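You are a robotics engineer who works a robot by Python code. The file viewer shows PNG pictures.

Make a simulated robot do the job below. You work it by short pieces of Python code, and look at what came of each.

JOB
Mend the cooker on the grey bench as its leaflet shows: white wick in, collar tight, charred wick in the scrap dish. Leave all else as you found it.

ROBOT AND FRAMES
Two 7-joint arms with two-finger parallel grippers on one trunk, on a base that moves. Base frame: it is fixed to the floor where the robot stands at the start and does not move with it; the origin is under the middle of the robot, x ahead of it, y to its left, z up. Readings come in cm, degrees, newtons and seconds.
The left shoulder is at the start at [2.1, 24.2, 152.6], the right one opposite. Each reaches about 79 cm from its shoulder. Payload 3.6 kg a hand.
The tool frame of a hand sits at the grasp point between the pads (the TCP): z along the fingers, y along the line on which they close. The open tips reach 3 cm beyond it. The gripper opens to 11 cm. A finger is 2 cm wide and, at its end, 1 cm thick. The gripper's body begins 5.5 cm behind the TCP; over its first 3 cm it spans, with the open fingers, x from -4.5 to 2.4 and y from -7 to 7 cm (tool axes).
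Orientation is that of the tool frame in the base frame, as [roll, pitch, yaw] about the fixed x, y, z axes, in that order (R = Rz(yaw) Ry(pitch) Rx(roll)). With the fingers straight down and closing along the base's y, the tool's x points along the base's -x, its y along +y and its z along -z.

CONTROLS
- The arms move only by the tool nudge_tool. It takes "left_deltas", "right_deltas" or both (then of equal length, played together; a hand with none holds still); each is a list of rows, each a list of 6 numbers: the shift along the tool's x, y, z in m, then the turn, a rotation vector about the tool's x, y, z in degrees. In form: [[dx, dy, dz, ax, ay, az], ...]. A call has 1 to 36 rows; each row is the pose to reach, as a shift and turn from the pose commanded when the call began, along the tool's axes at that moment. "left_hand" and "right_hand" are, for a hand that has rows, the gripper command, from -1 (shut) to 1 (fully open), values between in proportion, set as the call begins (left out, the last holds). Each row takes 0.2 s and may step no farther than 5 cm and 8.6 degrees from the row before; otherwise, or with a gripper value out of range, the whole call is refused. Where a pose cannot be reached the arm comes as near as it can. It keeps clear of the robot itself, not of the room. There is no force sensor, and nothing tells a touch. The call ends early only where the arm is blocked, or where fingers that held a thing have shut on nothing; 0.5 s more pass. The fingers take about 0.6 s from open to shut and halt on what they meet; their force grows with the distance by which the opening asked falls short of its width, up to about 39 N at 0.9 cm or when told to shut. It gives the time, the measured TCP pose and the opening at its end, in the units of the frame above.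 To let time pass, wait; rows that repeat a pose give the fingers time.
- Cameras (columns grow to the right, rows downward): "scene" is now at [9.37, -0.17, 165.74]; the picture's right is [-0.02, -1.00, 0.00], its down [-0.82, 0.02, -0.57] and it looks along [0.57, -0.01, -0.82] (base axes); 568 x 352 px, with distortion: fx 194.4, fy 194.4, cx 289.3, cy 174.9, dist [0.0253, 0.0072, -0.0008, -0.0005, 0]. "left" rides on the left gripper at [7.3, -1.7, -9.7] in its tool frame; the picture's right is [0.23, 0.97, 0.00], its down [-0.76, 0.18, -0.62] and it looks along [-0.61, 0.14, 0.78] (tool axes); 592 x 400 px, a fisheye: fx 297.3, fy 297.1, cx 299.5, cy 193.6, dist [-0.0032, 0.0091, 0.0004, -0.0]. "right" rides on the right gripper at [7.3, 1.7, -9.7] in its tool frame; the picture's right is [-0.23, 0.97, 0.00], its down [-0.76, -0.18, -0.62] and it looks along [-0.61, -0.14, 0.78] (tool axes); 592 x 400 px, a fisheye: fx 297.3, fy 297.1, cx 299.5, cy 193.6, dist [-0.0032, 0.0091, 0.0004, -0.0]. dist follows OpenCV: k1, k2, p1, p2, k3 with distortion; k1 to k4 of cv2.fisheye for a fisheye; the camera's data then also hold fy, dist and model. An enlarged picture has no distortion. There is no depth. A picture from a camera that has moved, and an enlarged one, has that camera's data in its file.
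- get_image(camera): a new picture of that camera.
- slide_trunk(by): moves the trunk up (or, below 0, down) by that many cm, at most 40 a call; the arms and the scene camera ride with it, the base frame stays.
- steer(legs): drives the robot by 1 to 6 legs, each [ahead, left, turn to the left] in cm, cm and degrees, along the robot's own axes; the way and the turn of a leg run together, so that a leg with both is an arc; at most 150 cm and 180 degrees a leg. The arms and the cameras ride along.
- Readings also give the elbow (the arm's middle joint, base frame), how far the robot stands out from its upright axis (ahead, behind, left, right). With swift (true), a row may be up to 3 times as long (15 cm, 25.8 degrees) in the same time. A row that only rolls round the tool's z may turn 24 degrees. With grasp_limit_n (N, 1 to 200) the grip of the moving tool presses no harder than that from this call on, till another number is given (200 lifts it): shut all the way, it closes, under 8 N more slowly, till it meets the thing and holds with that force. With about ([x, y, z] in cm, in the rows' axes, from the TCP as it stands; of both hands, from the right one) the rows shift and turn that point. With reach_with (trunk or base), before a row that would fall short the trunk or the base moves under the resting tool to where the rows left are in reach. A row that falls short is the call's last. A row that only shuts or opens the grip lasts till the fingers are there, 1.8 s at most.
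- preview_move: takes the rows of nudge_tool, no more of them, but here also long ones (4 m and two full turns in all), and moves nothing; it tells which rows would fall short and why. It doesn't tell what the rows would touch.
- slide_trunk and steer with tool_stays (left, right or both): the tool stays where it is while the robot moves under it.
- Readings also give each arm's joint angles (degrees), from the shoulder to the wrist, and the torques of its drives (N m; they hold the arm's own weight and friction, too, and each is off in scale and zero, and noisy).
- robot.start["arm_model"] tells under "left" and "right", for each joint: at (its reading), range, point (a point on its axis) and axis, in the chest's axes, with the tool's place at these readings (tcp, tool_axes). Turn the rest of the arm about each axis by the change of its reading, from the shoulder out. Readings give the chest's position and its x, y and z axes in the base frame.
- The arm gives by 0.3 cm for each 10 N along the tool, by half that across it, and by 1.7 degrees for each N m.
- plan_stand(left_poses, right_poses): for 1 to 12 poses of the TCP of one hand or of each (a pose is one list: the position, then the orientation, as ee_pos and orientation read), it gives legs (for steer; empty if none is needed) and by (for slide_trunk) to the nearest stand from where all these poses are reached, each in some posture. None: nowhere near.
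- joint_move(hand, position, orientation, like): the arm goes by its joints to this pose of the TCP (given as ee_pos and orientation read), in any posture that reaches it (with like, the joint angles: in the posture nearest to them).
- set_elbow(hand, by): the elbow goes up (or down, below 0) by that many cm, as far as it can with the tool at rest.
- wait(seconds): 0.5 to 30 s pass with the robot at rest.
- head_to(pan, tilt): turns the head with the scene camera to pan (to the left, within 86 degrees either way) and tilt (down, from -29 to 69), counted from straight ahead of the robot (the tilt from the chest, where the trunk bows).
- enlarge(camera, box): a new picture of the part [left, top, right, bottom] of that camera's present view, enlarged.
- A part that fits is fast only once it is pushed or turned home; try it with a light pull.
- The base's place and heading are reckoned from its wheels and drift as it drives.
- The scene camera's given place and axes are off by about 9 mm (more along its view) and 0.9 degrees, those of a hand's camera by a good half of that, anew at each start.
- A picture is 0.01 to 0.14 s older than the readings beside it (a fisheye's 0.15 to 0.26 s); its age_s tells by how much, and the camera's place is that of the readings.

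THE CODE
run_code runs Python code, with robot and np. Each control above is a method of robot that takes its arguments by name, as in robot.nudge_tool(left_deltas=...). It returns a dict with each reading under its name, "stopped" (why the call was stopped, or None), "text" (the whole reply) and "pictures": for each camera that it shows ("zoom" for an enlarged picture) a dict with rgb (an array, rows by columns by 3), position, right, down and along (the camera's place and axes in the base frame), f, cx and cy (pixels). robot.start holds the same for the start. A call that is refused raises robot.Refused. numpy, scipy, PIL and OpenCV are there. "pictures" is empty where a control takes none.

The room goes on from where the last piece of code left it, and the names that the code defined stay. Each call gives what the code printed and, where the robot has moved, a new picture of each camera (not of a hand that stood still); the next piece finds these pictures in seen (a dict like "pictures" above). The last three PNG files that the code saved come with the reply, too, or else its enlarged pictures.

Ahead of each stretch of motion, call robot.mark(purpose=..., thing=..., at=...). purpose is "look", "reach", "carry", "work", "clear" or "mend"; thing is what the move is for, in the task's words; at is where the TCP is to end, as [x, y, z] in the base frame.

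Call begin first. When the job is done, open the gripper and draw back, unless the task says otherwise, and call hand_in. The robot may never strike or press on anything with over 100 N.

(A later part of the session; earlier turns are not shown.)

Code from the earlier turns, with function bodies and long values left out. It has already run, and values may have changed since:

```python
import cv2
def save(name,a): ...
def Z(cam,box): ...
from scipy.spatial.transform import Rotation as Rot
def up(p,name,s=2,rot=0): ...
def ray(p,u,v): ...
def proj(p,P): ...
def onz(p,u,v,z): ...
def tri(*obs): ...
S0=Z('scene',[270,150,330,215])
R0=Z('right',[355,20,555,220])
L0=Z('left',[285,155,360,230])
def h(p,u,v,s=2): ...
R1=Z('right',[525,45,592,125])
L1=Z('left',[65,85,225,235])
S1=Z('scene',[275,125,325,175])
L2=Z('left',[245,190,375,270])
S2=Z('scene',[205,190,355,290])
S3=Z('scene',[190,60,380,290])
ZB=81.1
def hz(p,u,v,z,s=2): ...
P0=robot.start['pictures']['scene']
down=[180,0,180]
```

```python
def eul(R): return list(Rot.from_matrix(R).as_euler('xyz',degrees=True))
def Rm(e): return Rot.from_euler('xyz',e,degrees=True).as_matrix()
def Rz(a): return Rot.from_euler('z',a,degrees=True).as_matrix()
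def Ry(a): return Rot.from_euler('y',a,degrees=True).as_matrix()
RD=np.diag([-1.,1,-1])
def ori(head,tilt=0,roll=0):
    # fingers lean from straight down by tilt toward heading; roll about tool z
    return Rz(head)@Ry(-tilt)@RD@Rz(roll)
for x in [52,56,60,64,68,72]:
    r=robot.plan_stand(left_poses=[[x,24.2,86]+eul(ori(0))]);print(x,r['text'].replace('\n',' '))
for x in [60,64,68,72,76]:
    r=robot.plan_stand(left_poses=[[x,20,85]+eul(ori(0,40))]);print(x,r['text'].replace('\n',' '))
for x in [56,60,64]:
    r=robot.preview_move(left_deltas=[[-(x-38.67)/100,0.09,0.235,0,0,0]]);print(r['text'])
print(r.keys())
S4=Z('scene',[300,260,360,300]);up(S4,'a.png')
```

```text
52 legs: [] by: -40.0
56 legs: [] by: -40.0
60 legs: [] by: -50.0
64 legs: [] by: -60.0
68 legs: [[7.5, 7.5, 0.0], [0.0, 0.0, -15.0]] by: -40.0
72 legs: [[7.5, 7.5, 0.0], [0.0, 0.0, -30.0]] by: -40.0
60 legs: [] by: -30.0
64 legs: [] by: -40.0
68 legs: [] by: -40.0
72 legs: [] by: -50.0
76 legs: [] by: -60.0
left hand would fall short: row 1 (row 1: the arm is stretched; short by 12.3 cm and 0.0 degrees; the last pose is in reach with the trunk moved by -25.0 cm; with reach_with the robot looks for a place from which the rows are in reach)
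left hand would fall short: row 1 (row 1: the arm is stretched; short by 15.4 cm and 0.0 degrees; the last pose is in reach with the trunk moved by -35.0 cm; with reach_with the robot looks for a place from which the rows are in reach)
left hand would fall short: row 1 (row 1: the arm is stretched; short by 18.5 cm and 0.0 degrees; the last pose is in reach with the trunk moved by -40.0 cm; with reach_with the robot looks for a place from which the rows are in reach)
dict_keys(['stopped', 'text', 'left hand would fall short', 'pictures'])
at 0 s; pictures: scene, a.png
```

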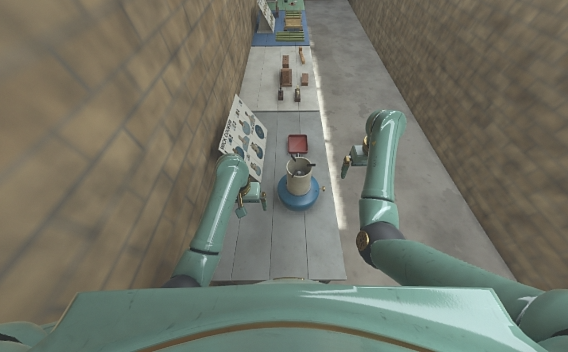

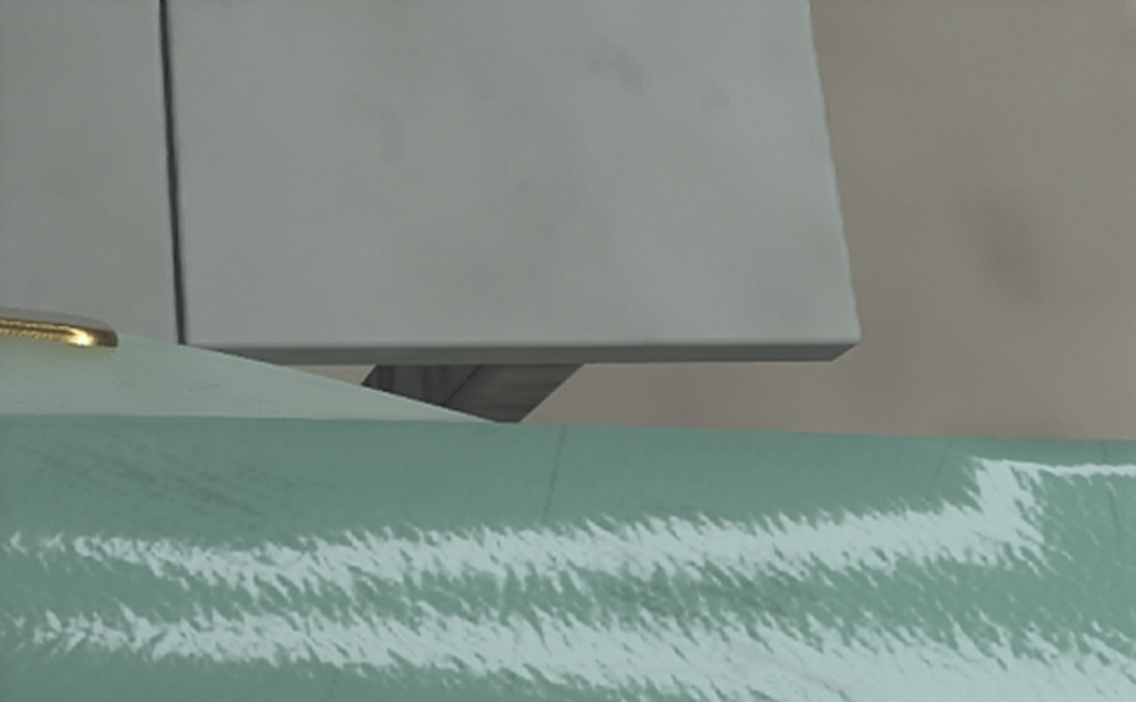

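```python
robot.mark(purpose='look',thing='the way round the grey bench',at=[47.3,-24.6,115.8])
r=robot.head_to(pan=-84,tilt=50);print(r['text'])
p=robot.get_image(camera='scene')['pictures']['scene'];up(p,'a.png')
```

```text
clock: 2.0
left_ee_pos: [38.67, 14.32, 109.6]
left_orientation: [179.9, 0.0, -180.0]
left_opening: 10.97
left_joint angles: [11.6, -4.2, -13.7, 95.5, 50.6, -137.3, 65.9]
left_joint torques: [10.08, -1.45, 0.25, 4.74, 0.06, -0.16, 0.15]
left_elbow: [11.07, 20.97, 122.63]
right_ee_pos: [47.28, -24.57, 115.84]
right_orientation: [179.9, -0.1, 180.0]
right_opening: 11.03
right_joint angles: [30.2, -11.3, 14.6, 84.0, 105.6, 143.2, 109.7]
right_joint torques: [13.05, 0.03, -3.59, 5.86, 0.03, -0.12, -0.32]
right_elbow: [19.81, -18.6, 127.47]
trunk travel left (down, up): [-63.9, 12.4]
robot x, y, heading: [-0.52, 0.35, 0.1]
stands out: [52.9, 27.0, 29.9, 31.6]
chest position: [0.25, -0.09, 152.56]
chest axes: [[1.0, 0.0, -0.004], [0.0, 1.0, 0.0], [0.004, 0.0, 1.0]]
head pan, tilt: [-83.9, 50.0]
at 2 s; pictures: scene, a.png
```

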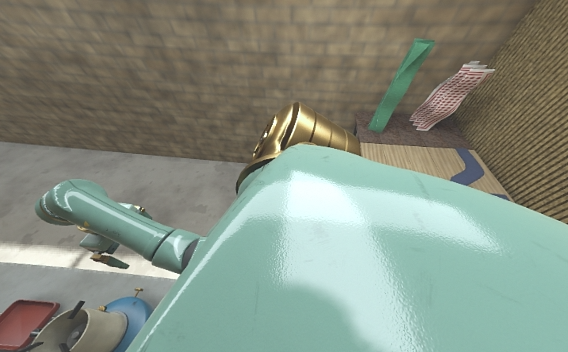

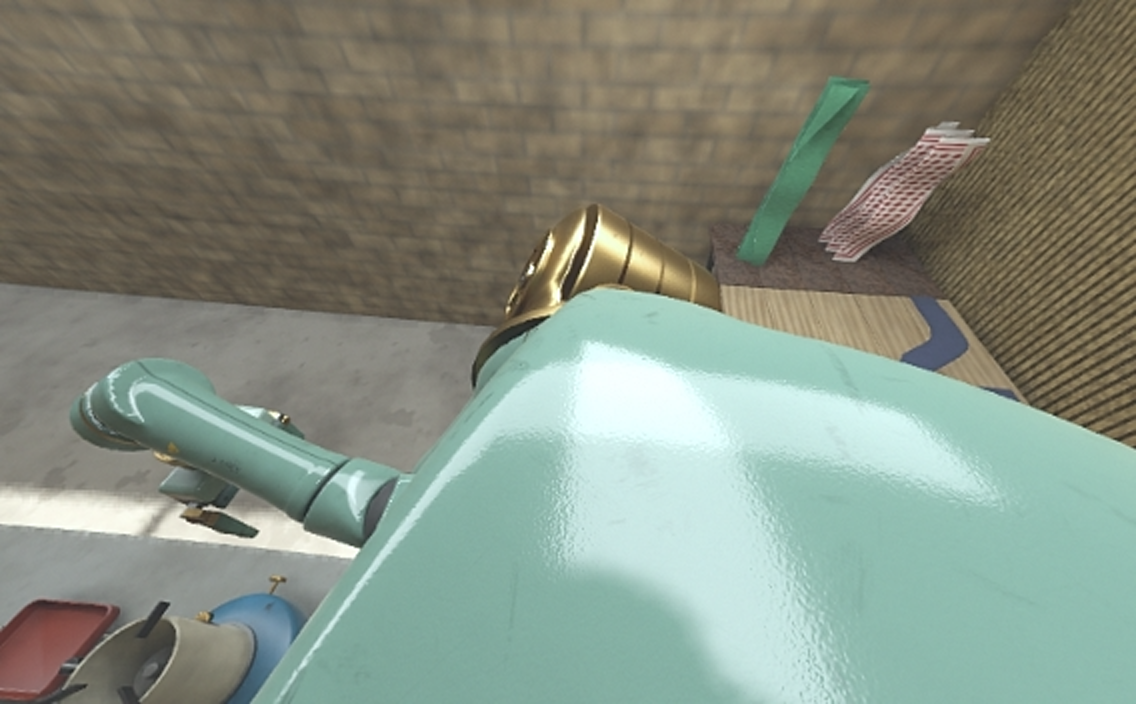

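```python
print({a:b for a,b in p.items() if a!='rgb'})
for z in (70,81,95):
    print(z,[hz(p,u,v,z) for u,v in [(712,225),(718,285),(722,312),(945,298),(1022,398),(900,232)]])
print(hz(p,480,325,0),hz(p,10,285,0))
z=Z('scene',[330,90,530,220]);up(z,'a.png')
```

```text
{'position': array([  2.17,  -8.73, 166.52]), 'right': array([-0.99, -0.11,  0.  ]), 'down': array([-0.08,  0.76, -0.64]), 'along': array([ 0.07, -0.64, -0.77]), 'f': 194.4, 'cx': 289.3, 'cy': 174.9, 'fy': 194.4, 'dist': array([ 0.03,  0.01, -0.  , -0.  ,  0.  ]), 'model': 'radial', 'age_s': 0.043}
70 [array([ -39.82, -166.98,   70.  ]), array([ -37.72, -126.53,   70.  ]), array([ -37.39, -112.02,   70.  ]), array([-115.75, -126.96,   70.  ]), array([-116.  ,  -84.89,   70.  ]), array([-117.11, -168.31,   70.  ])]
81 [array([ -35.03, -148.94,   81.  ]), array([ -33.17, -113.11,   81.  ]), array([ -32.88, -100.25,   81.  ]), array([-102.31, -113.48,   81.  ]), array([-102.53,  -76.21,   81.  ]), array([-103.51, -150.12,   81.  ])]
95 [array([ -28.94, -125.99,   95.  ]), array([-27.38, -96.02,  95.  ]), array([-27.14, -85.26,  95.  ]), array([-85.21, -96.33,  95.  ]), array([-85.39, -65.17,  95.  ]), array([ -86.21, -126.97,   95.  ])]
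[  77.11 -160.69    0.  ] [ 360.14 -161.56    0.  ]
at 2 s; pictures: a.png
```

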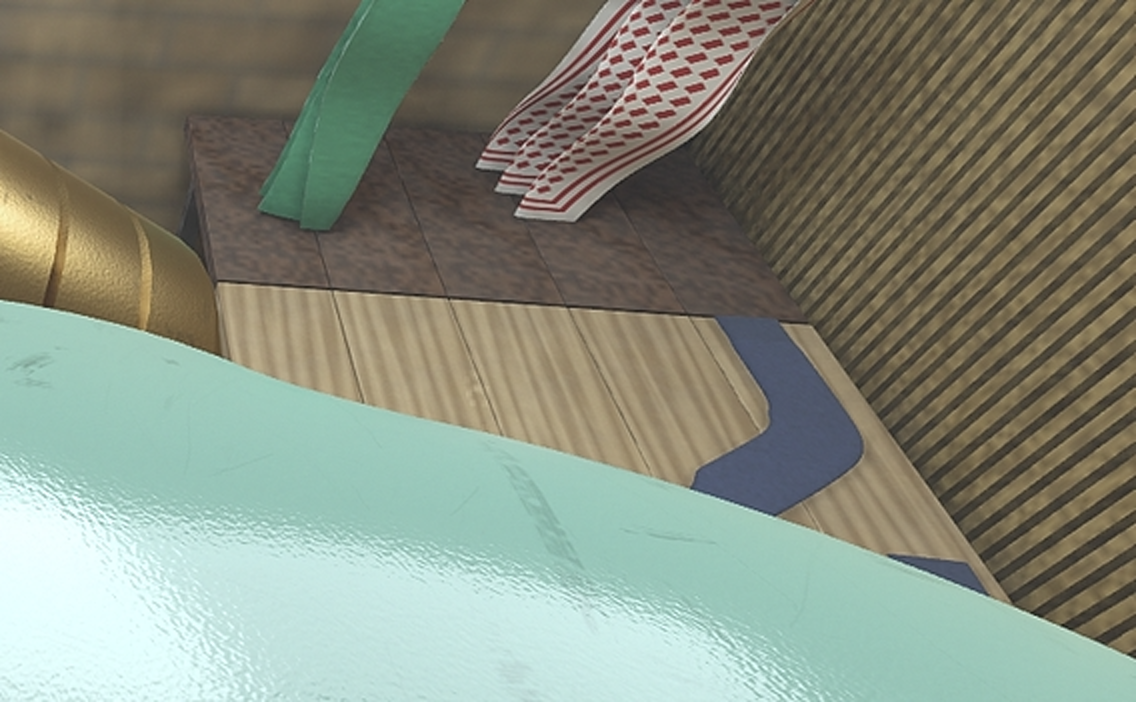

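```python
robot.mark(purpose='reach',thing='cooker, from the long side of the grey bench',at=[58,-8,118])
robot.head_to(pan=12,tilt=58)
r=robot.steer(legs=[[-5,0,0],[0,-56,0],[14,-7,0]]);print(r['text'])
p=robot.get_image(camera='scene')['pictures']['scene'];up(p,'a.png')
```

```text
clock: 10.6
left_ee_pos: [47.29, -50.43, 109.56]
left_orientation: [180.0, 0.0, 179.3]
left_opening: 10.97
left_joint angles: [11.6, -4.2, -13.6, 95.5, 50.7, -137.4, 65.9]
left_joint torques: [9.83, -1.33, -0.12, 4.93, 0.09, -0.11, 0.14]
left_elbow: [19.97, -43.43, 122.88]
right_ee_pos: [55.5, -89.51, 115.84]
right_orientation: [179.9, 0.0, 179.2]
right_opening: 11.03
right_joint angles: [30.2, -11.3, 14.6, 84.0, 105.6, 143.2, 109.7]
right_joint torques: [13.05, -0.33, -3.25, 5.83, 0.08, -0.27, -0.28]
right_elbow: [27.93, -83.48, 127.63]
trunk travel left (down, up): [-63.9, 12.4]
robot x, y, heading: [8.65, -64.6, -0.8]
stands out: [52.8, 28.1, 29.9, 31.6]
chest position: [8.57, -64.36, 152.62]
chest axes: [[0.9999, -0.0123, -0.0031], [0.0123, 0.9999, -0.0003], [0.0031, 0.0003, 1.0]]
head pan, tilt: [12.0, 58.1]
at 11 s; pictures: scene, right, left, a.png
```

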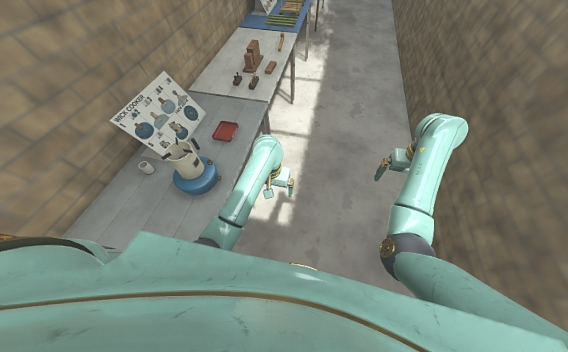

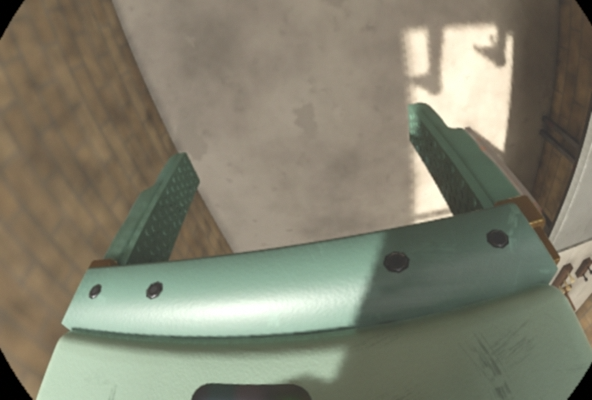

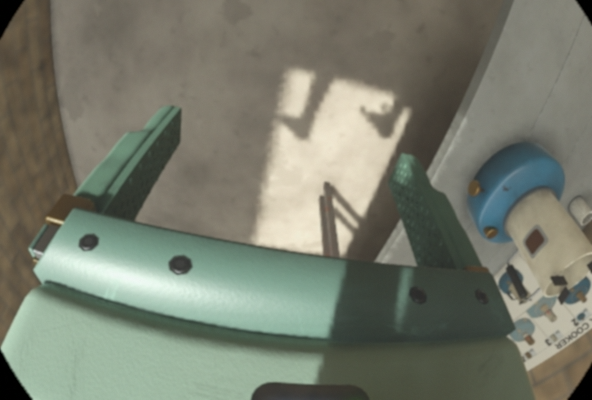

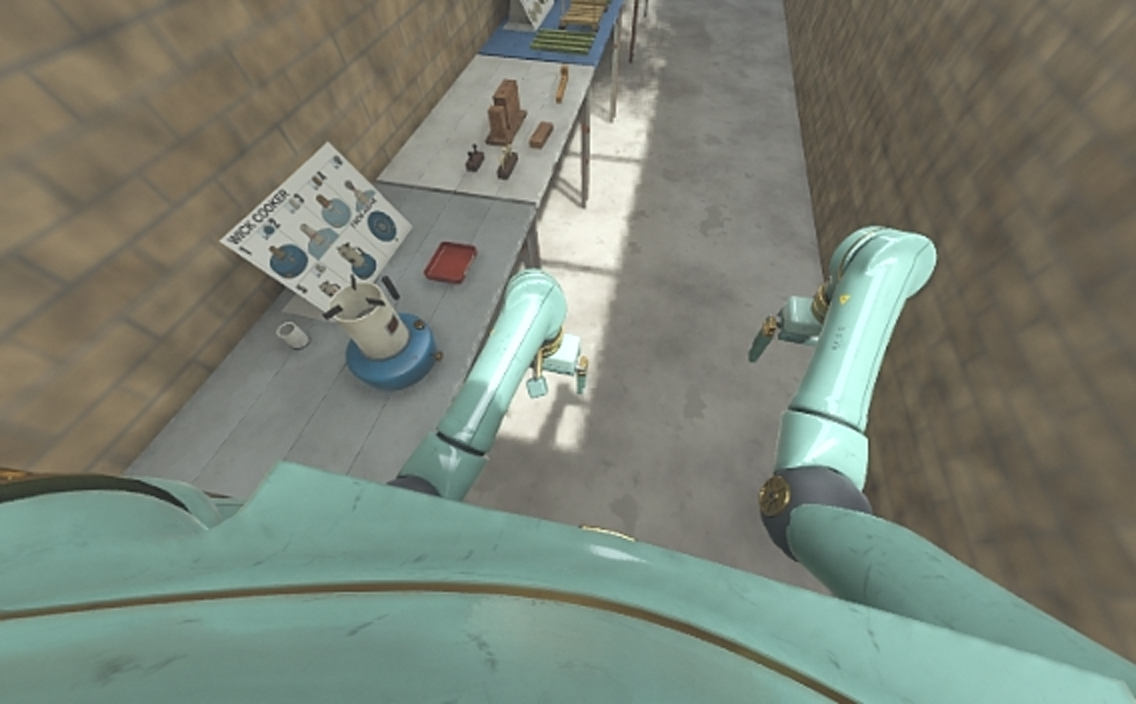

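```python
S5=Z('scene',[105,65,210,160]);up(S5,'a.png',3)
L3=Z('left',[465,135,592,300]);up(L3,'b.png')
S6=Z('scene',[155,132,230,200]);up(S6,'c.png')
```

```text
at 11 s; pictures: a.png, b.png, c.png
```

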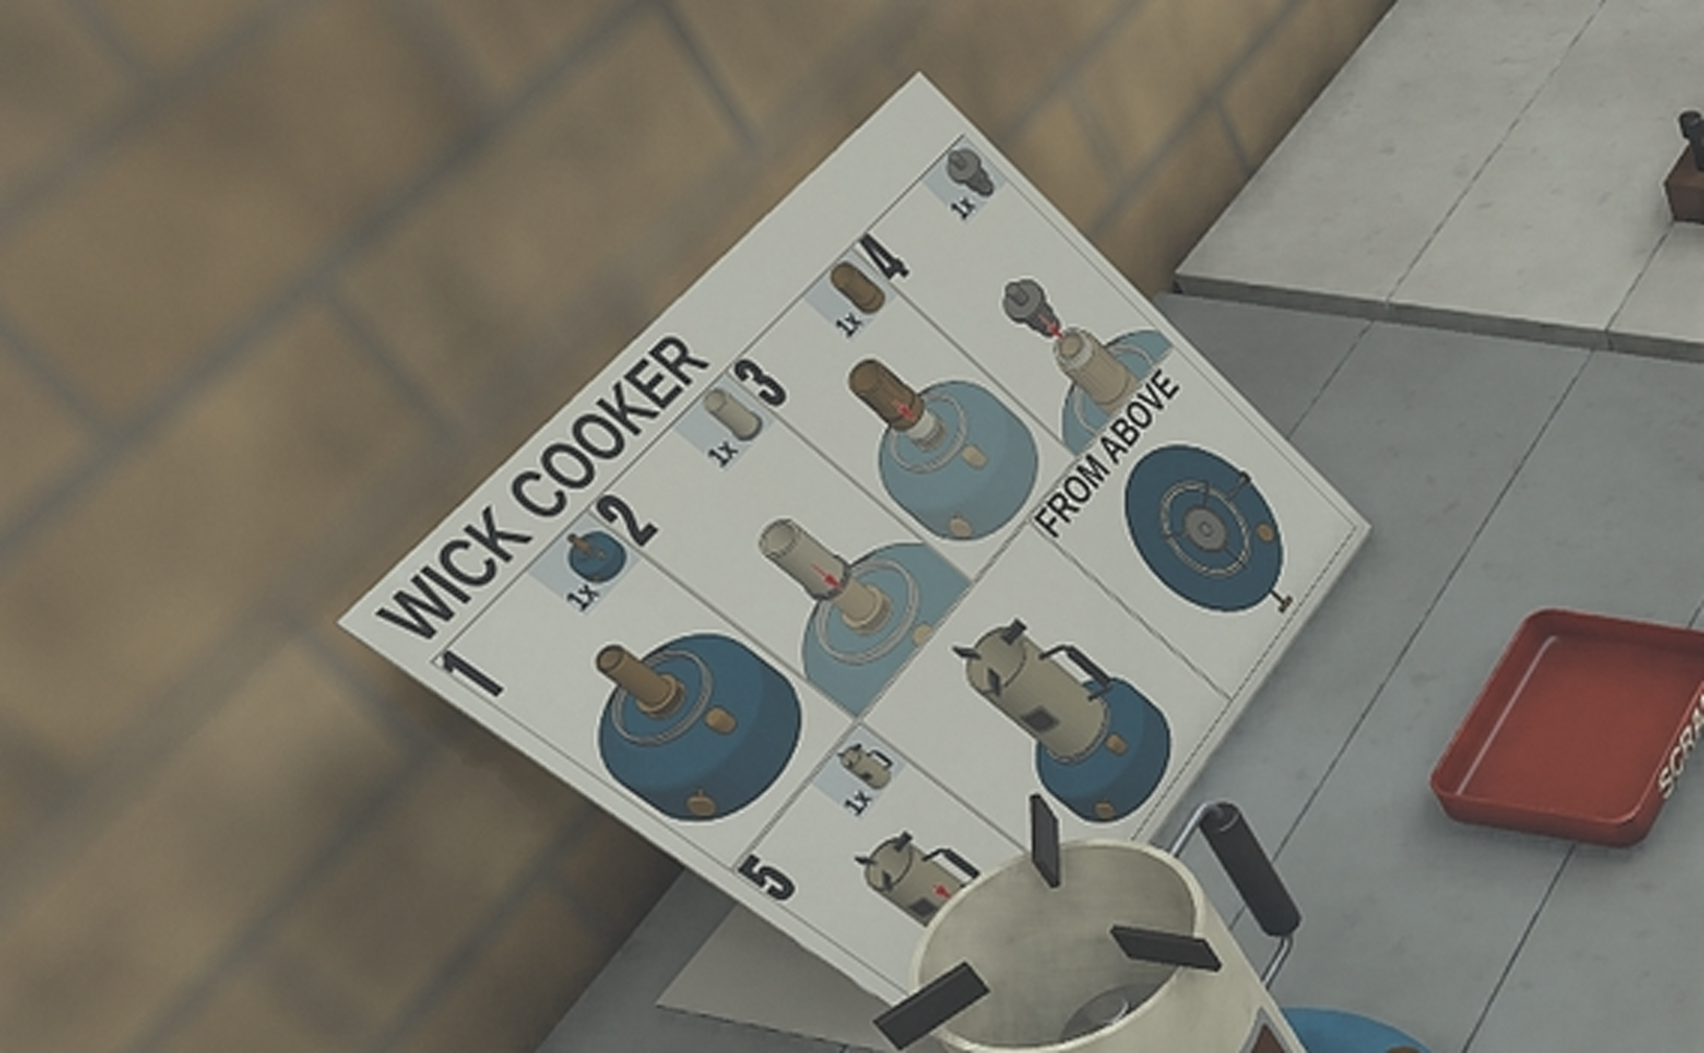

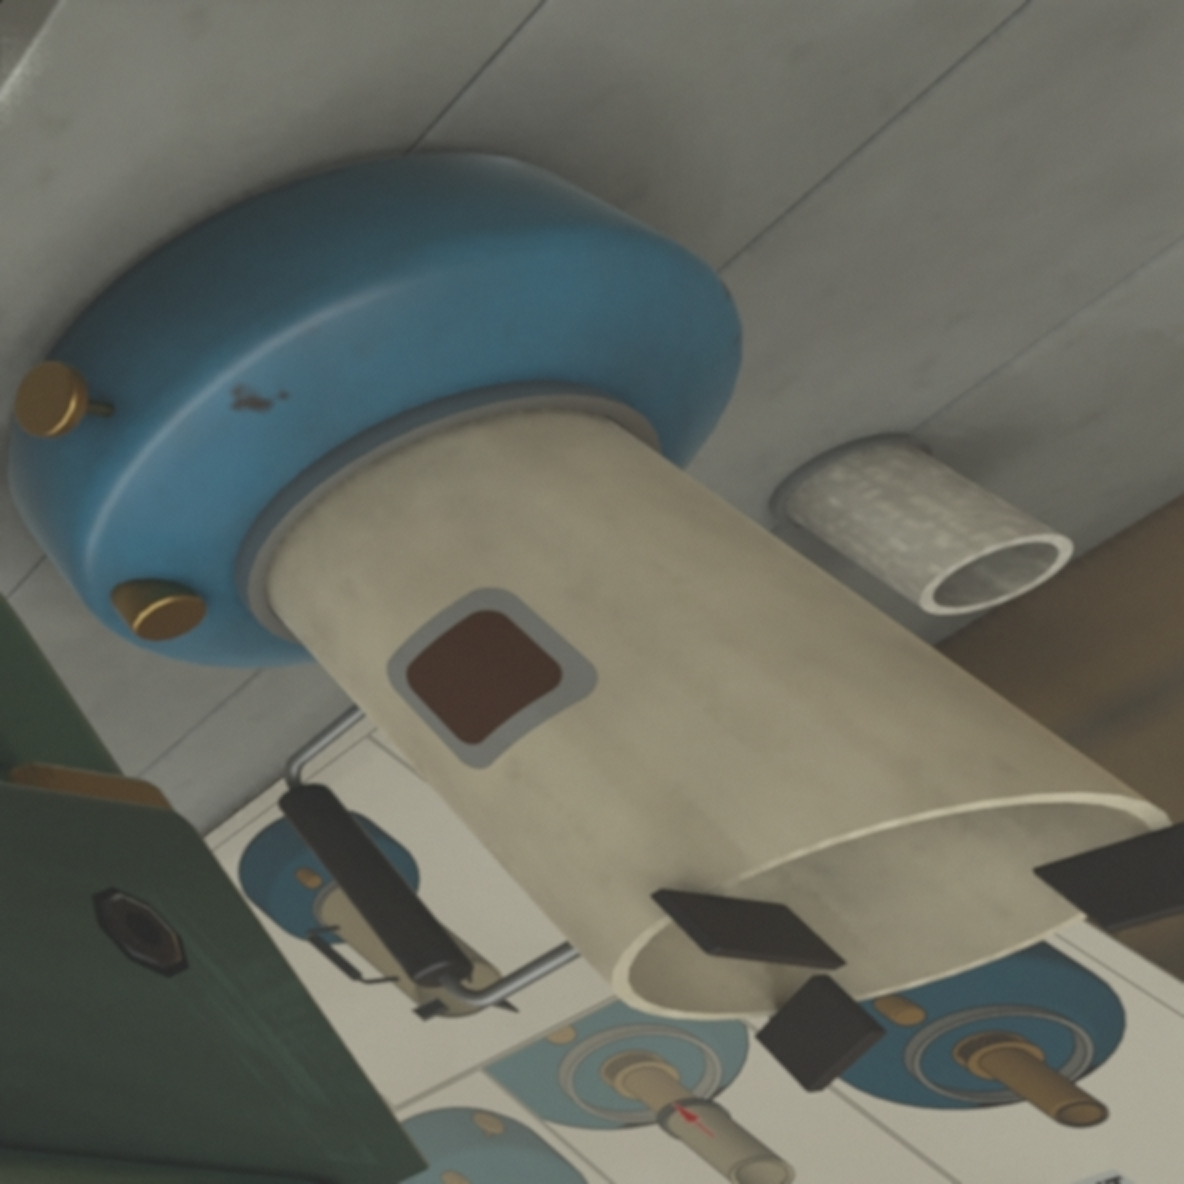

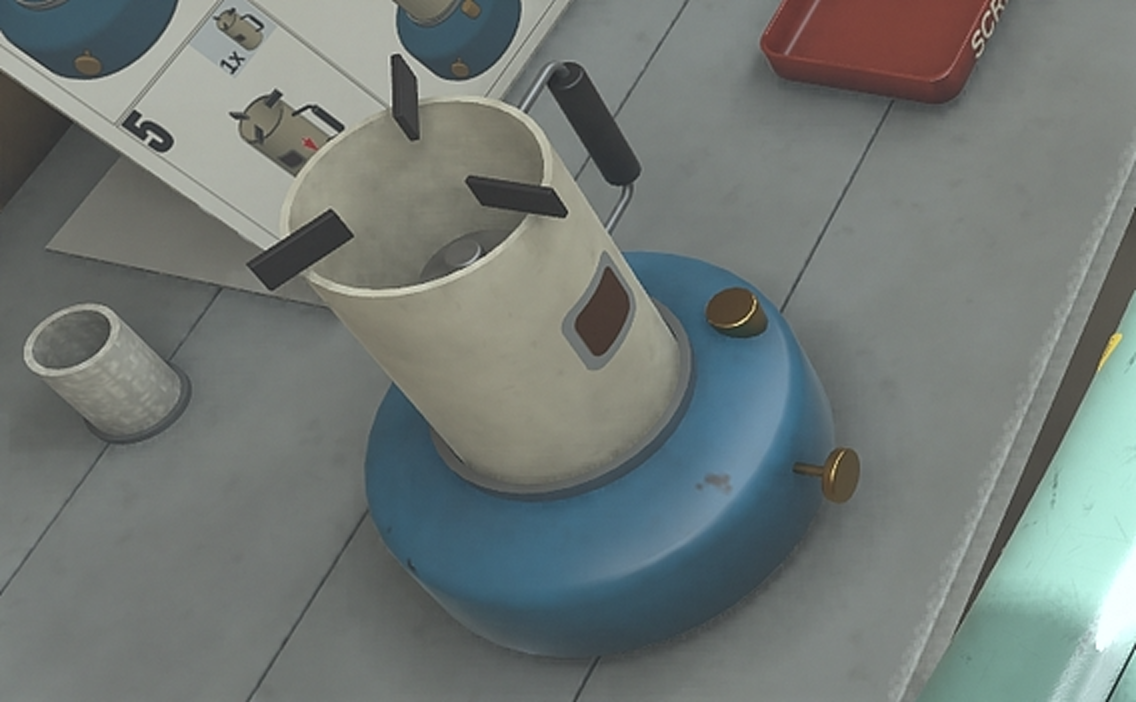

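```python
def leg_to(cur,tgt):
    th=np.radians(tgt[2]-cur[2]);d=(Rz(-cur[2])@np.array([tgt[0]-cur[0],tgt[1]-cur[1],0]))[:2]
    if abs(th)>1e-4:
        A=np.array([[np.sin(th),-(1-np.cos(th))],[1-np.cos(th),np.sin(th)]])/th;d=np.linalg.solve(A,d)
    return [float(d[0]),float(d[1]),float(np.degrees(th))]
print('spot now',hz(L3,252,401,87.69),'wick',hz(L3,996,574,86.84))
lg=leg_to(r['robot x, y, heading'],[73,-65,90]);print(lg)
r=robot.steer(legs=[lg]);print(r['text'])
p=robot.get_image(camera='scene')['pictures']['scene'];up(p,'a.png')
```

```text
spot now [ 56.45 -14.75  87.69] wick [57.95 19.6  86.84]
[50.67706264321243, -50.59954643820095, 90.8]
clock: 17.0
left_ee_pos: [58.41, -24.53, 109.56]
left_orientation: [-180.0, -0.1, -89.4]
left_opening: 10.97
left_joint angles: [11.6, -4.2, -13.7, 95.5, 50.7, -137.4, 65.9]
left_joint torques: [10.32, -1.81, 0.5, 4.63, 0.09, -0.22, 0.15]
left_elbow: [51.95, -52.27, 122.88]
right_ee_pos: [97.32, -15.31, 115.87]
right_orientation: [-180.0, -0.1, -89.4]
right_opening: 11.03
right_joint angles: [30.2, -11.3, 14.6, 84.0, 105.6, 143.2, 109.7]
right_joint torques: [13.32, -0.42, -3.72, 5.21, 0.11, -0.1, -0.3]
right_elbow: [91.6, -42.79, 127.47]
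trunk travel left (down, up): [-63.9, 12.4]
robot x, y, heading: [73.04, -62.95, 90.4]
stands out: [52.9, 29.8, 29.9, 31.7]
chest position: [73.23, -62.81, 152.48]
chest axes: [[-0.0113, 0.9999, -0.0043], [-0.9999, -0.0113, 0.0002], [0.0001, 0.0043, 1.0]]
head pan, tilt: [12.0, 58.1]
cut short: leg 1
at 17 s; pictures: scene, right, left, a.png
```

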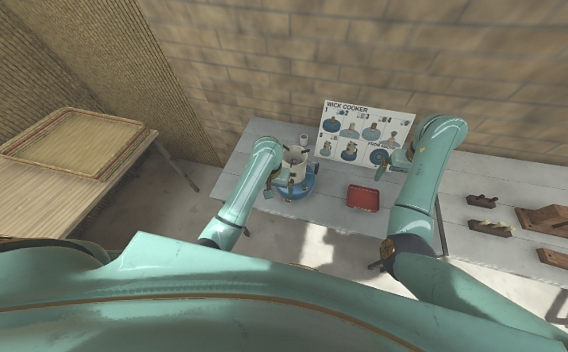

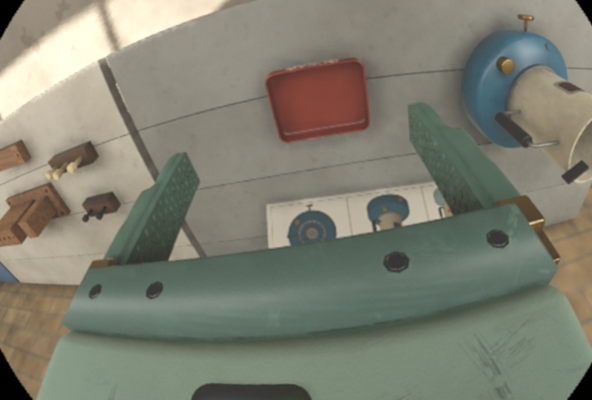

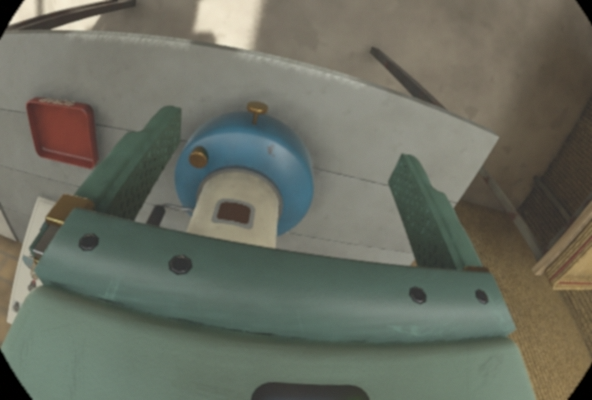

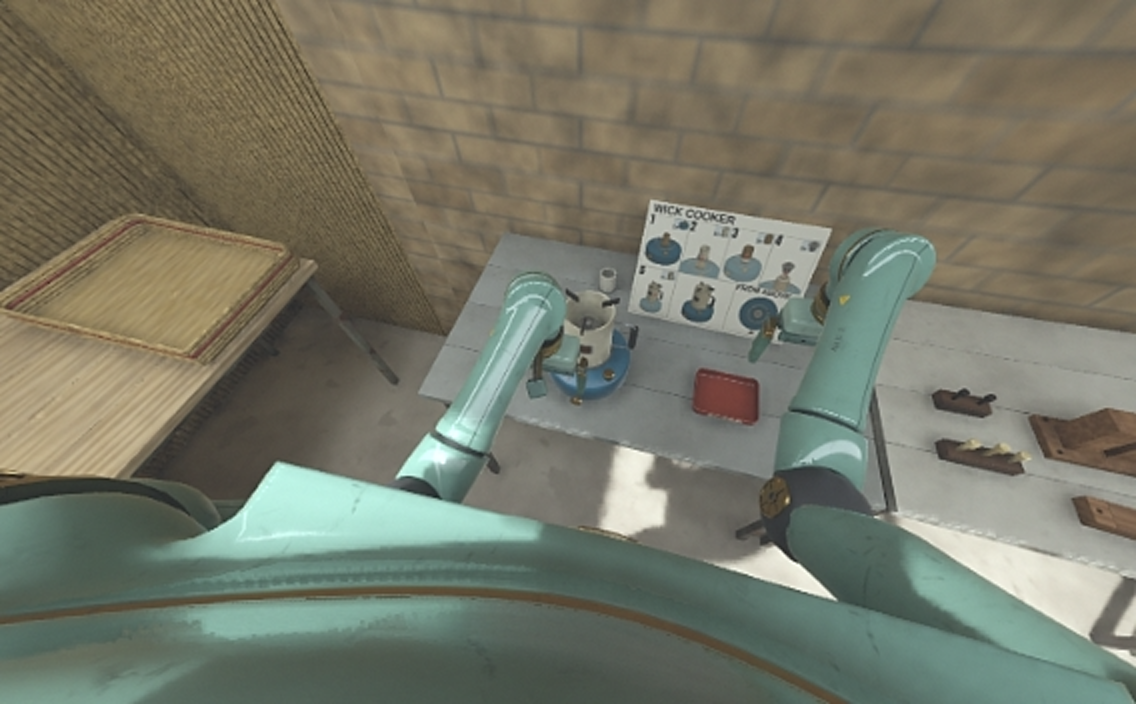

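```python
print(r['stopped'],r.get('cut short'))
last=r
S7=Z('scene',[314,97,420,172]);up(S7,'a.png',3)
R2=Z('right',[455,5,592,190]);up(R2,'b.png')
L4=Z('left',[145,90,325,255]);up(L4,'c.png')
pl=seen['left'];pr=seen['right']
print('edge',[onz(pl,u,v,ZB) for u,v in [(499,137),(300,66),(100,33)]],[onz(pr,u,v,ZB) for u,v in [(108,59),(245,3)]])
print('legs',onz(pl,373,48,0),onz(pl,135,3,0))
```

```text
None leg 1
edge [array([ 23.62, -22.12,  81.1 ]), array([ 58.01, -22.85,  81.1 ]), array([ 87.08, -23.77,  81.1 ])] [array([128.14, -23.2 ,  81.1 ]), array([103.35, -23.44,  81.1 ])]
legs [ 26.93 -18.95   0.  ] [126.22 -20.26   0.  ]
at 17 s; pictures: a.png, b.png, c.png
```

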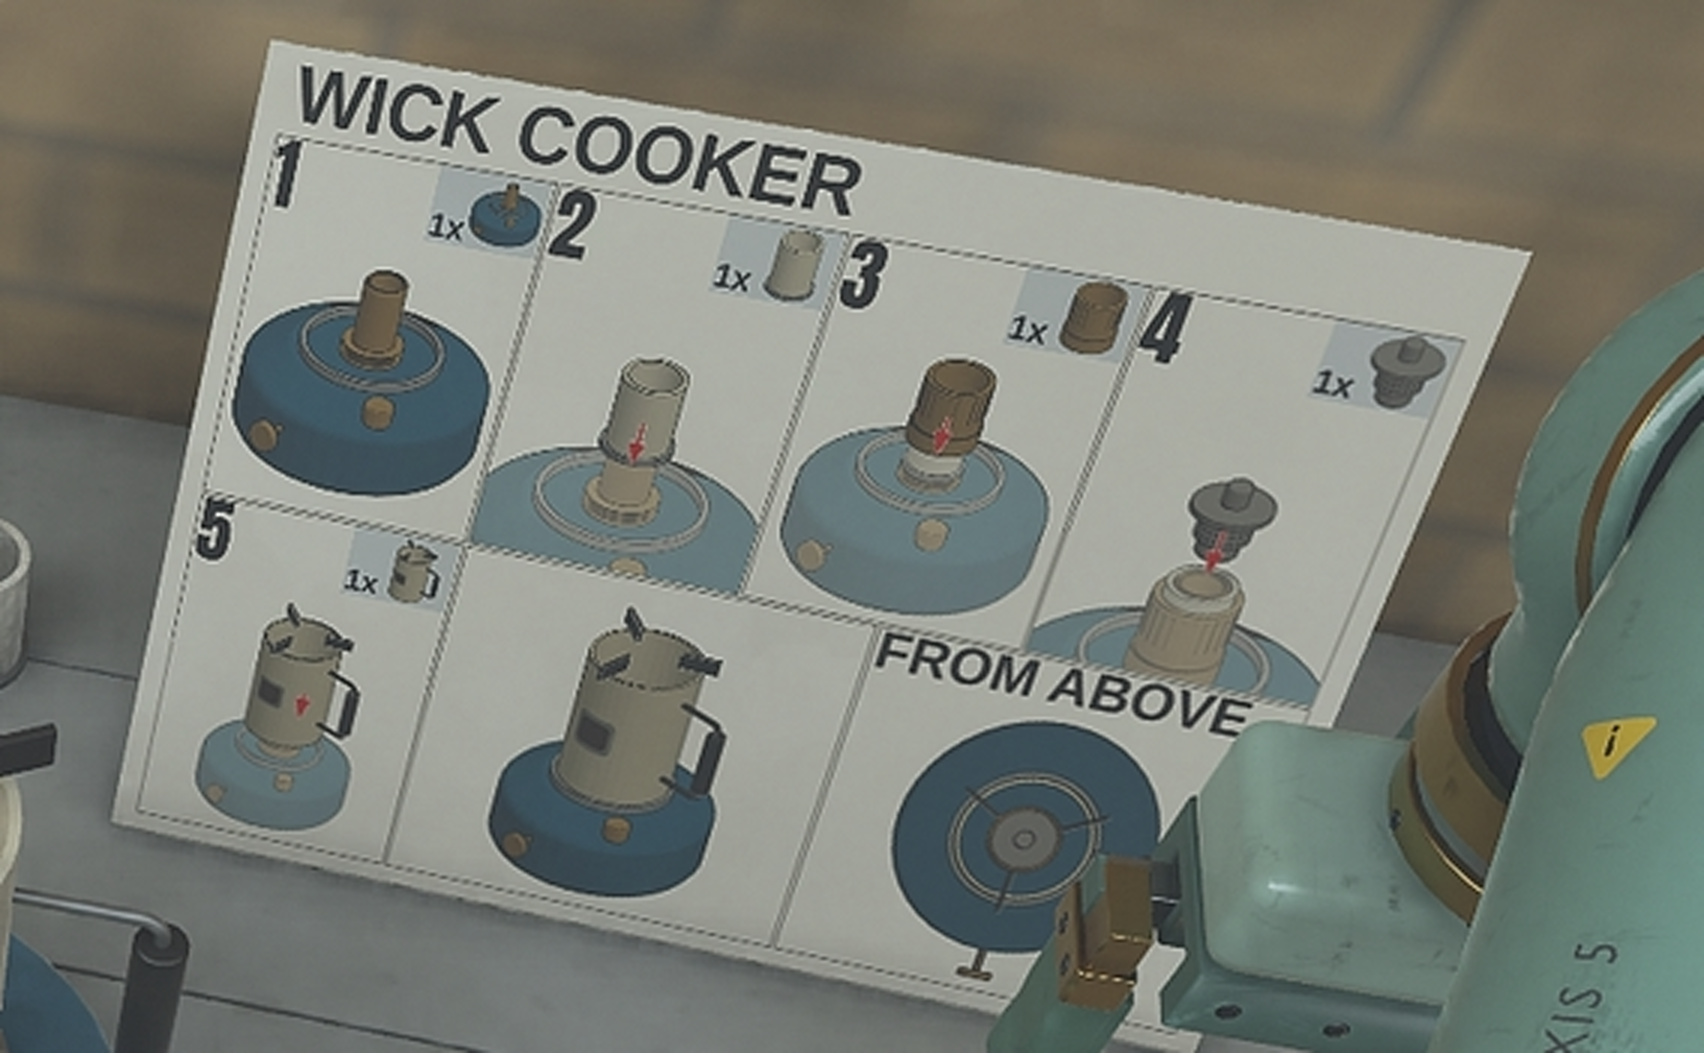

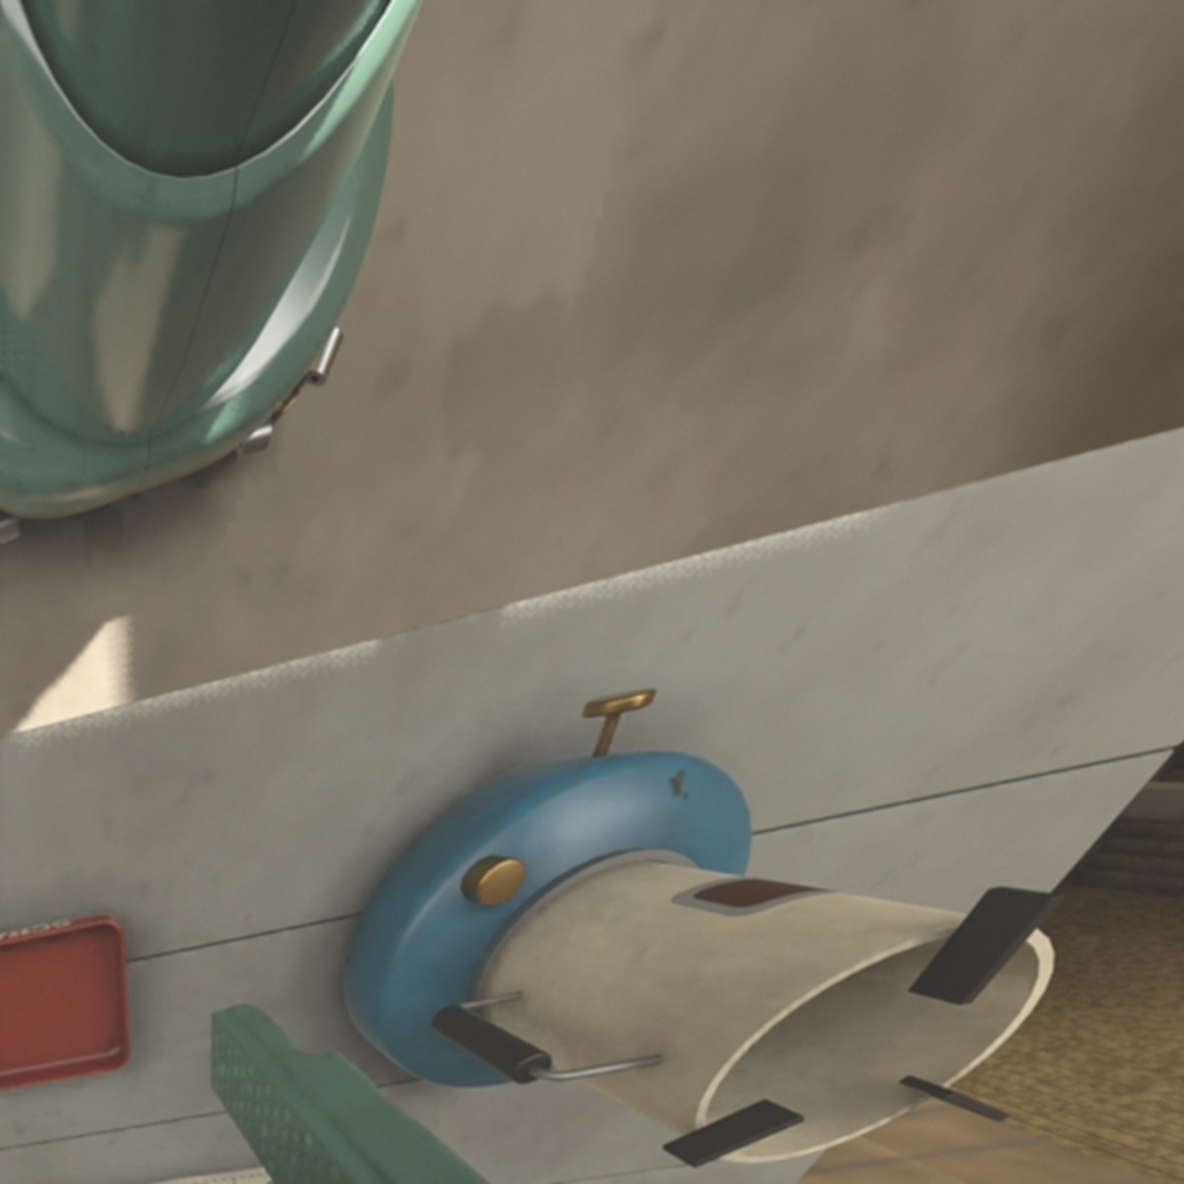

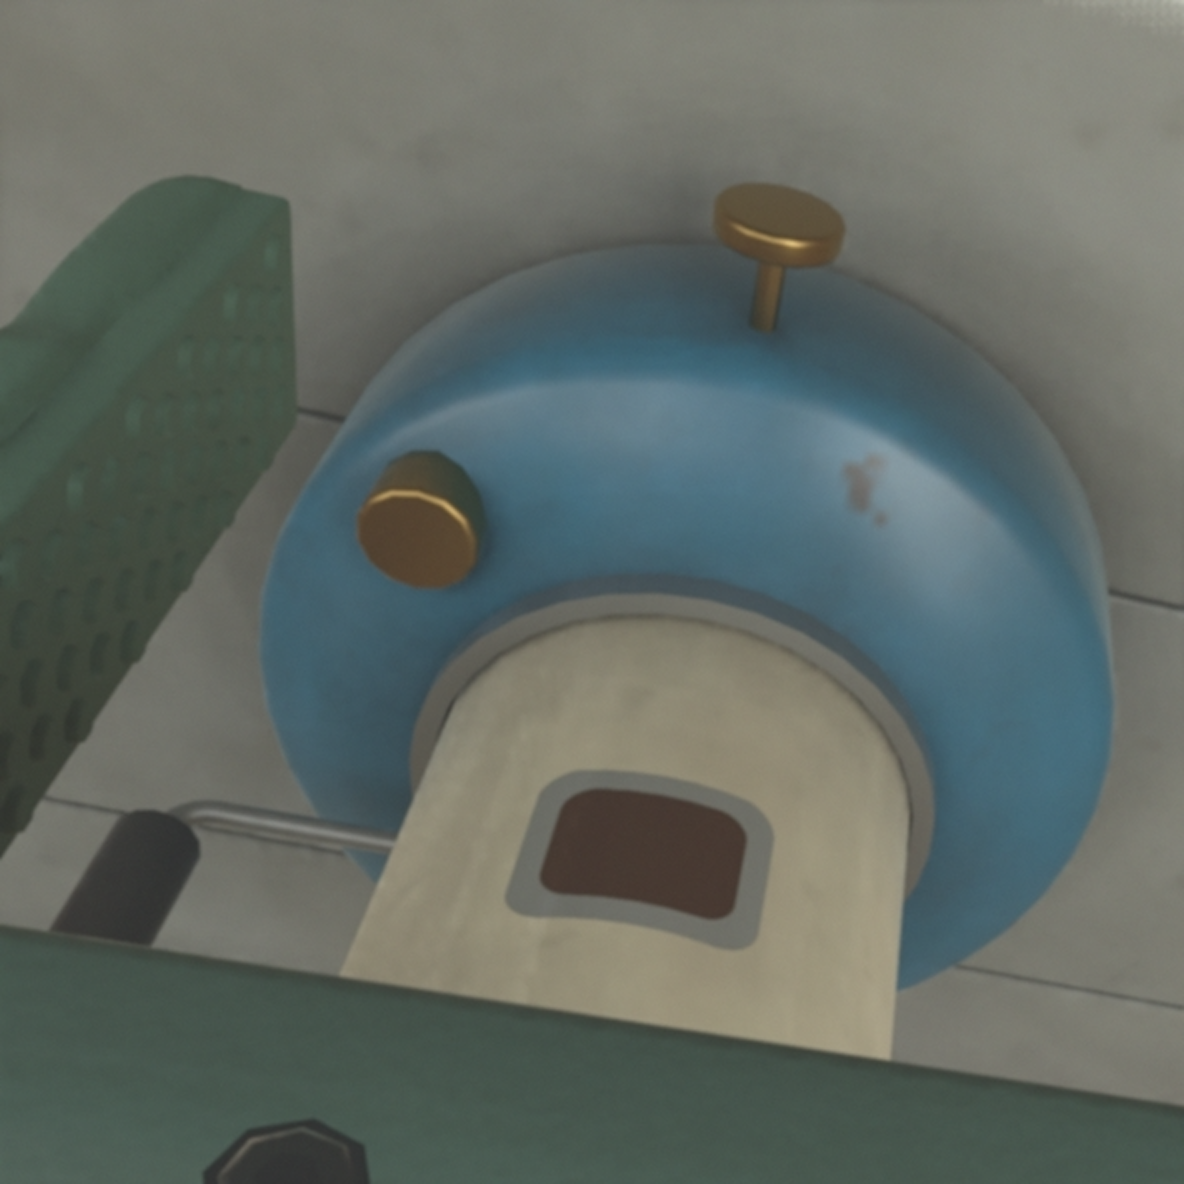

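```python
print('cap',tri(h(L4,420,541),h(R2,499,884)))
print('spot',tri(h(L4,880,519),h(R2,686,795)))
print('knob root',tri(h(L4,763,324),h(R2,600,756)))
print('handle bottom',tri(h(L4,157,845),h(R2,450,1019)))
def circ(p,pts,z,s=2):
    P=np.array([hz(p,u,v,z,s)[:2] for u,v in pts]);A=np.c_[2*P,np.ones(len(P))];x=np.linalg.lstsq(A,(P**2).sum(1),rcond=None)[0]
    rr=np.sqrt(x[2]+x[:2]@x[:2]);return np.array([x[0],x[1],rr,np.std(np.linalg.norm(P-x[:2],axis=1))])
for z in (88.5,89,89.5): print(z,circ(L4,[(414,760),(450,668),(540,612),(650,594),(780,622),(880,695),(933,800),(918,870)],z))
for z in (103.5,104,104.5,105): print(z,circ(R2,[(697,1120),(740,1040),(830,975),(930,935),(1054,965),(1010,1040),(900,1120),(760,1163)],z))
from scipy.optimize import least_squares
AM=robot.start['arm_model']
def fk(hand,q):
    m=AM[hand];R=np.eye(3);t=np.zeros(3);pts=[]
    for i in range(7):
        a=np.array(m['axis'][i]);a=a/np.linalg.norm(a);p=np.array(m['point'][i]);pts.append(R@p+t)
        Ri=cv2.Rodrigues(a*np.radians(q[i]-m['at'][i]))[0]
        t=R@(p-Ri@p)+t;R=R@Ri
    return R@np.array(m['tcp'])+t,R@np.array(m['tool_axes']).T,pts
def ik(hand,P,R,chest,q0,w=0.004):
    cp,cR=chest;Pl=cR.T@(np.array(P)-cp);Rl=cR.T@R;rg=np.array(AM[hand]['range']);q0=np.clip(q0,rg[:,0]+3.1,rg[:,1]-3.1)
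    def f(q):
        p,Rr,_=fk(hand,q);return np.r_[p-Pl,20*Rot.from_matrix(Rl.T@Rr).as_rotvec(),w*(q-q0)]
    s=least_squares(f,q0,bounds=(rg[:,0]+3,rg[:,1]-3));return s.x,np.linalg.norm(s.fun[:6]),cp+cR@fk(hand,s.x)[2][3]
ch=(np.array(last['chest position']),np.array(last['chest axes']).T)
print(ch[0]+ch[1]@fk('left',last['left_joint angles'])[0])
for zc in (140,130,122):
  ch=(np.array([76,-44,zc]),Rz(90));print('chest',zc)
  for n,hd,P,R in [('chim','left',[56,-8,104],ori(120)),('chimup','left',[56,-8,119],ori(120)),('chimdown','left',[32,-8,96],ori(120)),('collar','left',[60.5,-5.5,96],ori(90)),('park','left',[46,-14,86],ori(90)),('wick','left',[60,22,86],ori(90,40)),('wickin','left',[60.5,-5.5,95],ori(90,40)),('cap','right',[67,-12,91],ori(135,50)),('rw','right',[60.5,-5.5,96],ori(90)),('dish','right',[92,-7,88],ori(90)),('handle','right',[70,-5.5,98],ori(120,50)),('handleup','right',[70,-5.5,113],ori(120,50))]:
    q,e,el=ik(hd,P,R,ch,np.array(last[hd+'_joint angles']));print(n,q.round(),round(e,1),el.round())
```

```text
cap (array([ 68.12, -10.46,  88.8 ]), [0.05941510399051566, 0.059415103990518095])
spot (array([ 58.87, -12.71,  87.91]), [0.06332034023737619, 0.06332034023738231])
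knob root (array([ 62.05, -15.17,  85.26]), [0.11689472197027301, 0.11689472197027419])
handle bottom (array([72.01, -4.87, 93.31]), [0.10555791576478572, 0.10555791576478901])
88.5 [62.15 -4.21  6.04  0.03]
89 [62.12 -4.66  5.95  0.03]
89.5 [62.09 -5.11  5.85  0.03]
103.5 [62.13 -4.82  5.52  0.15]
104 [62.89 -5.22  5.39  0.15]
104.5 [63.66 -5.63  5.26  0.14]
105 [64.42 -6.04  5.14  0.14]
[ 58.44 -24.64 109.5 ]
chest 140
chim [  10.  -20.    7.  113.   48. -161.   86.] 0.4 [ 62. -34. 112.]
chimup [  11.  -20.   -2.  130.   41. -161.   84.] 9.0 [ 63. -34. 112.]
chimdown [   8.   18.   18.   90.   61. -129.   59.] 0.0 [ 41. -35. 111.]
collar [  11.   -2.  -14.   94.   51. -134.   64.] 0.0 [ 54. -33. 110.]
park [  -6.   16.   -6.   94.   48. -104.   40.] 0.0 [ 43. -42. 110.]
wick [ 48.  -3. -46.  11.  16. -19.  40.] 5.3 [ 56. -18. 121.]
wickin [ -3.  19. -35. 108.   9. -75.  64.] 0.0 [ 43. -41. 110.]
cap [ -6.  -4. -43.  87. 161.  41. 169.] 0.8 [ 96. -43. 109.]
rw [ 25. -20. -38.  68. 147. 120. 169.] 8.3 [ 88. -28. 115.]
dish [  7. -20.   9.  83. 126. 106. 140.] 0.0 [ 90. -36. 111.]
handle [-11. -20. -24.  96. 154.  52. 152.] 0.0 [ 88. -45. 111.]
handleup [ -3. -20. -34. 117. 138.  89. 147.] 0.0 [ 88. -41. 111.]
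chest 130
chim [  10.  -20.    1.  125.   44. -161.   85.] 6.2 [ 62. -34. 102.]
chimup [  18.  -20.   -7.  135.   33. -161.   81.] 14.4 [ 63. -30. 103.]
chimdown [   8.   38.    6.  102.   98. -146.   92.] 0.0 [ 32. -36. 106.]
collar [  13.  -20.   -0.  108.   49. -161.   65.] 1.2 [ 63. -32. 102.]
park [  -6.   10.    3.  113.   63. -137.   52.] 0.0 [ 46. -42.  99.]
wick [ 53.  -2. -36.  20.  20. -37.  36.] 0.1 [ 55. -16. 113.]
wickin [ -1.  16. -29. 125.  22. -99.  63.] 0.0 [ 45. -40. 100.]
cap [-19. -20. -29. 107. 161.  62. 131.] 0.0 [ 88. -49. 102.]
rw [ 36. -20. -46.  75. 137. 146. 169.] 5.6 [ 88. -24. 108.]
dish [  8. -20.   3. 101. 108. 136. 122.] 0.0 [ 90. -35. 101.]
handle [ -8. -20. -31. 112. 144.  76. 149.] 0.0 [ 88. -43. 101.]
handleup [ 14. -20. -39. 124. 126. 119. 141.] 0.0 [ 88. -33. 103.]
chest 122
chim [  12.  -20.   -4.  132.   39. -161.   83.] 10.7 [ 63. -33.  94.]
chimup [  29.  -20.   -8.  133.   24. -161.   74.] 18.3 [ 63. -25.  98.]
chimdown [  15.   60.   -7.  108.  117. -137.  102.] 0.0 [ 25. -35. 108.]
collar [  14.  -20.   -5.  117.   47. -161.   64.] 5.9 [ 63. -32.  94.]
park [   6.  -20.   25.  124.   47. -161.   34.] 0.9 [ 61. -36.  93.]
wick [ 46.   3. -28.  51.  24. -64.  41.] 0.0 [ 51. -18. 102.]
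wickin [   5.    8.  -24.  134.   35. -123.   66.] 0.0 [ 49. -37.  91.]
cap [-16. -20. -35. 119. 149.  81. 132.] 0.0 [ 88. -47.  94.]
rw [ 48. -20. -51.  76. 137. 161. 169.] 3.8 [ 87. -20. 104.]
dish [ 10. -20.  -1. 111.  86. 161. 101.] 1.5 [ 89. -34.  94.]
handle [  1. -20. -36. 120. 134.  98. 146.] 0.0 [ 88. -39.  93.]
handleup [ 33. -20. -39. 124. 114. 148. 131.] 0.0 [ 88. -25.  99.]
at 17 s; pictures: none, as the robot has not moved
```

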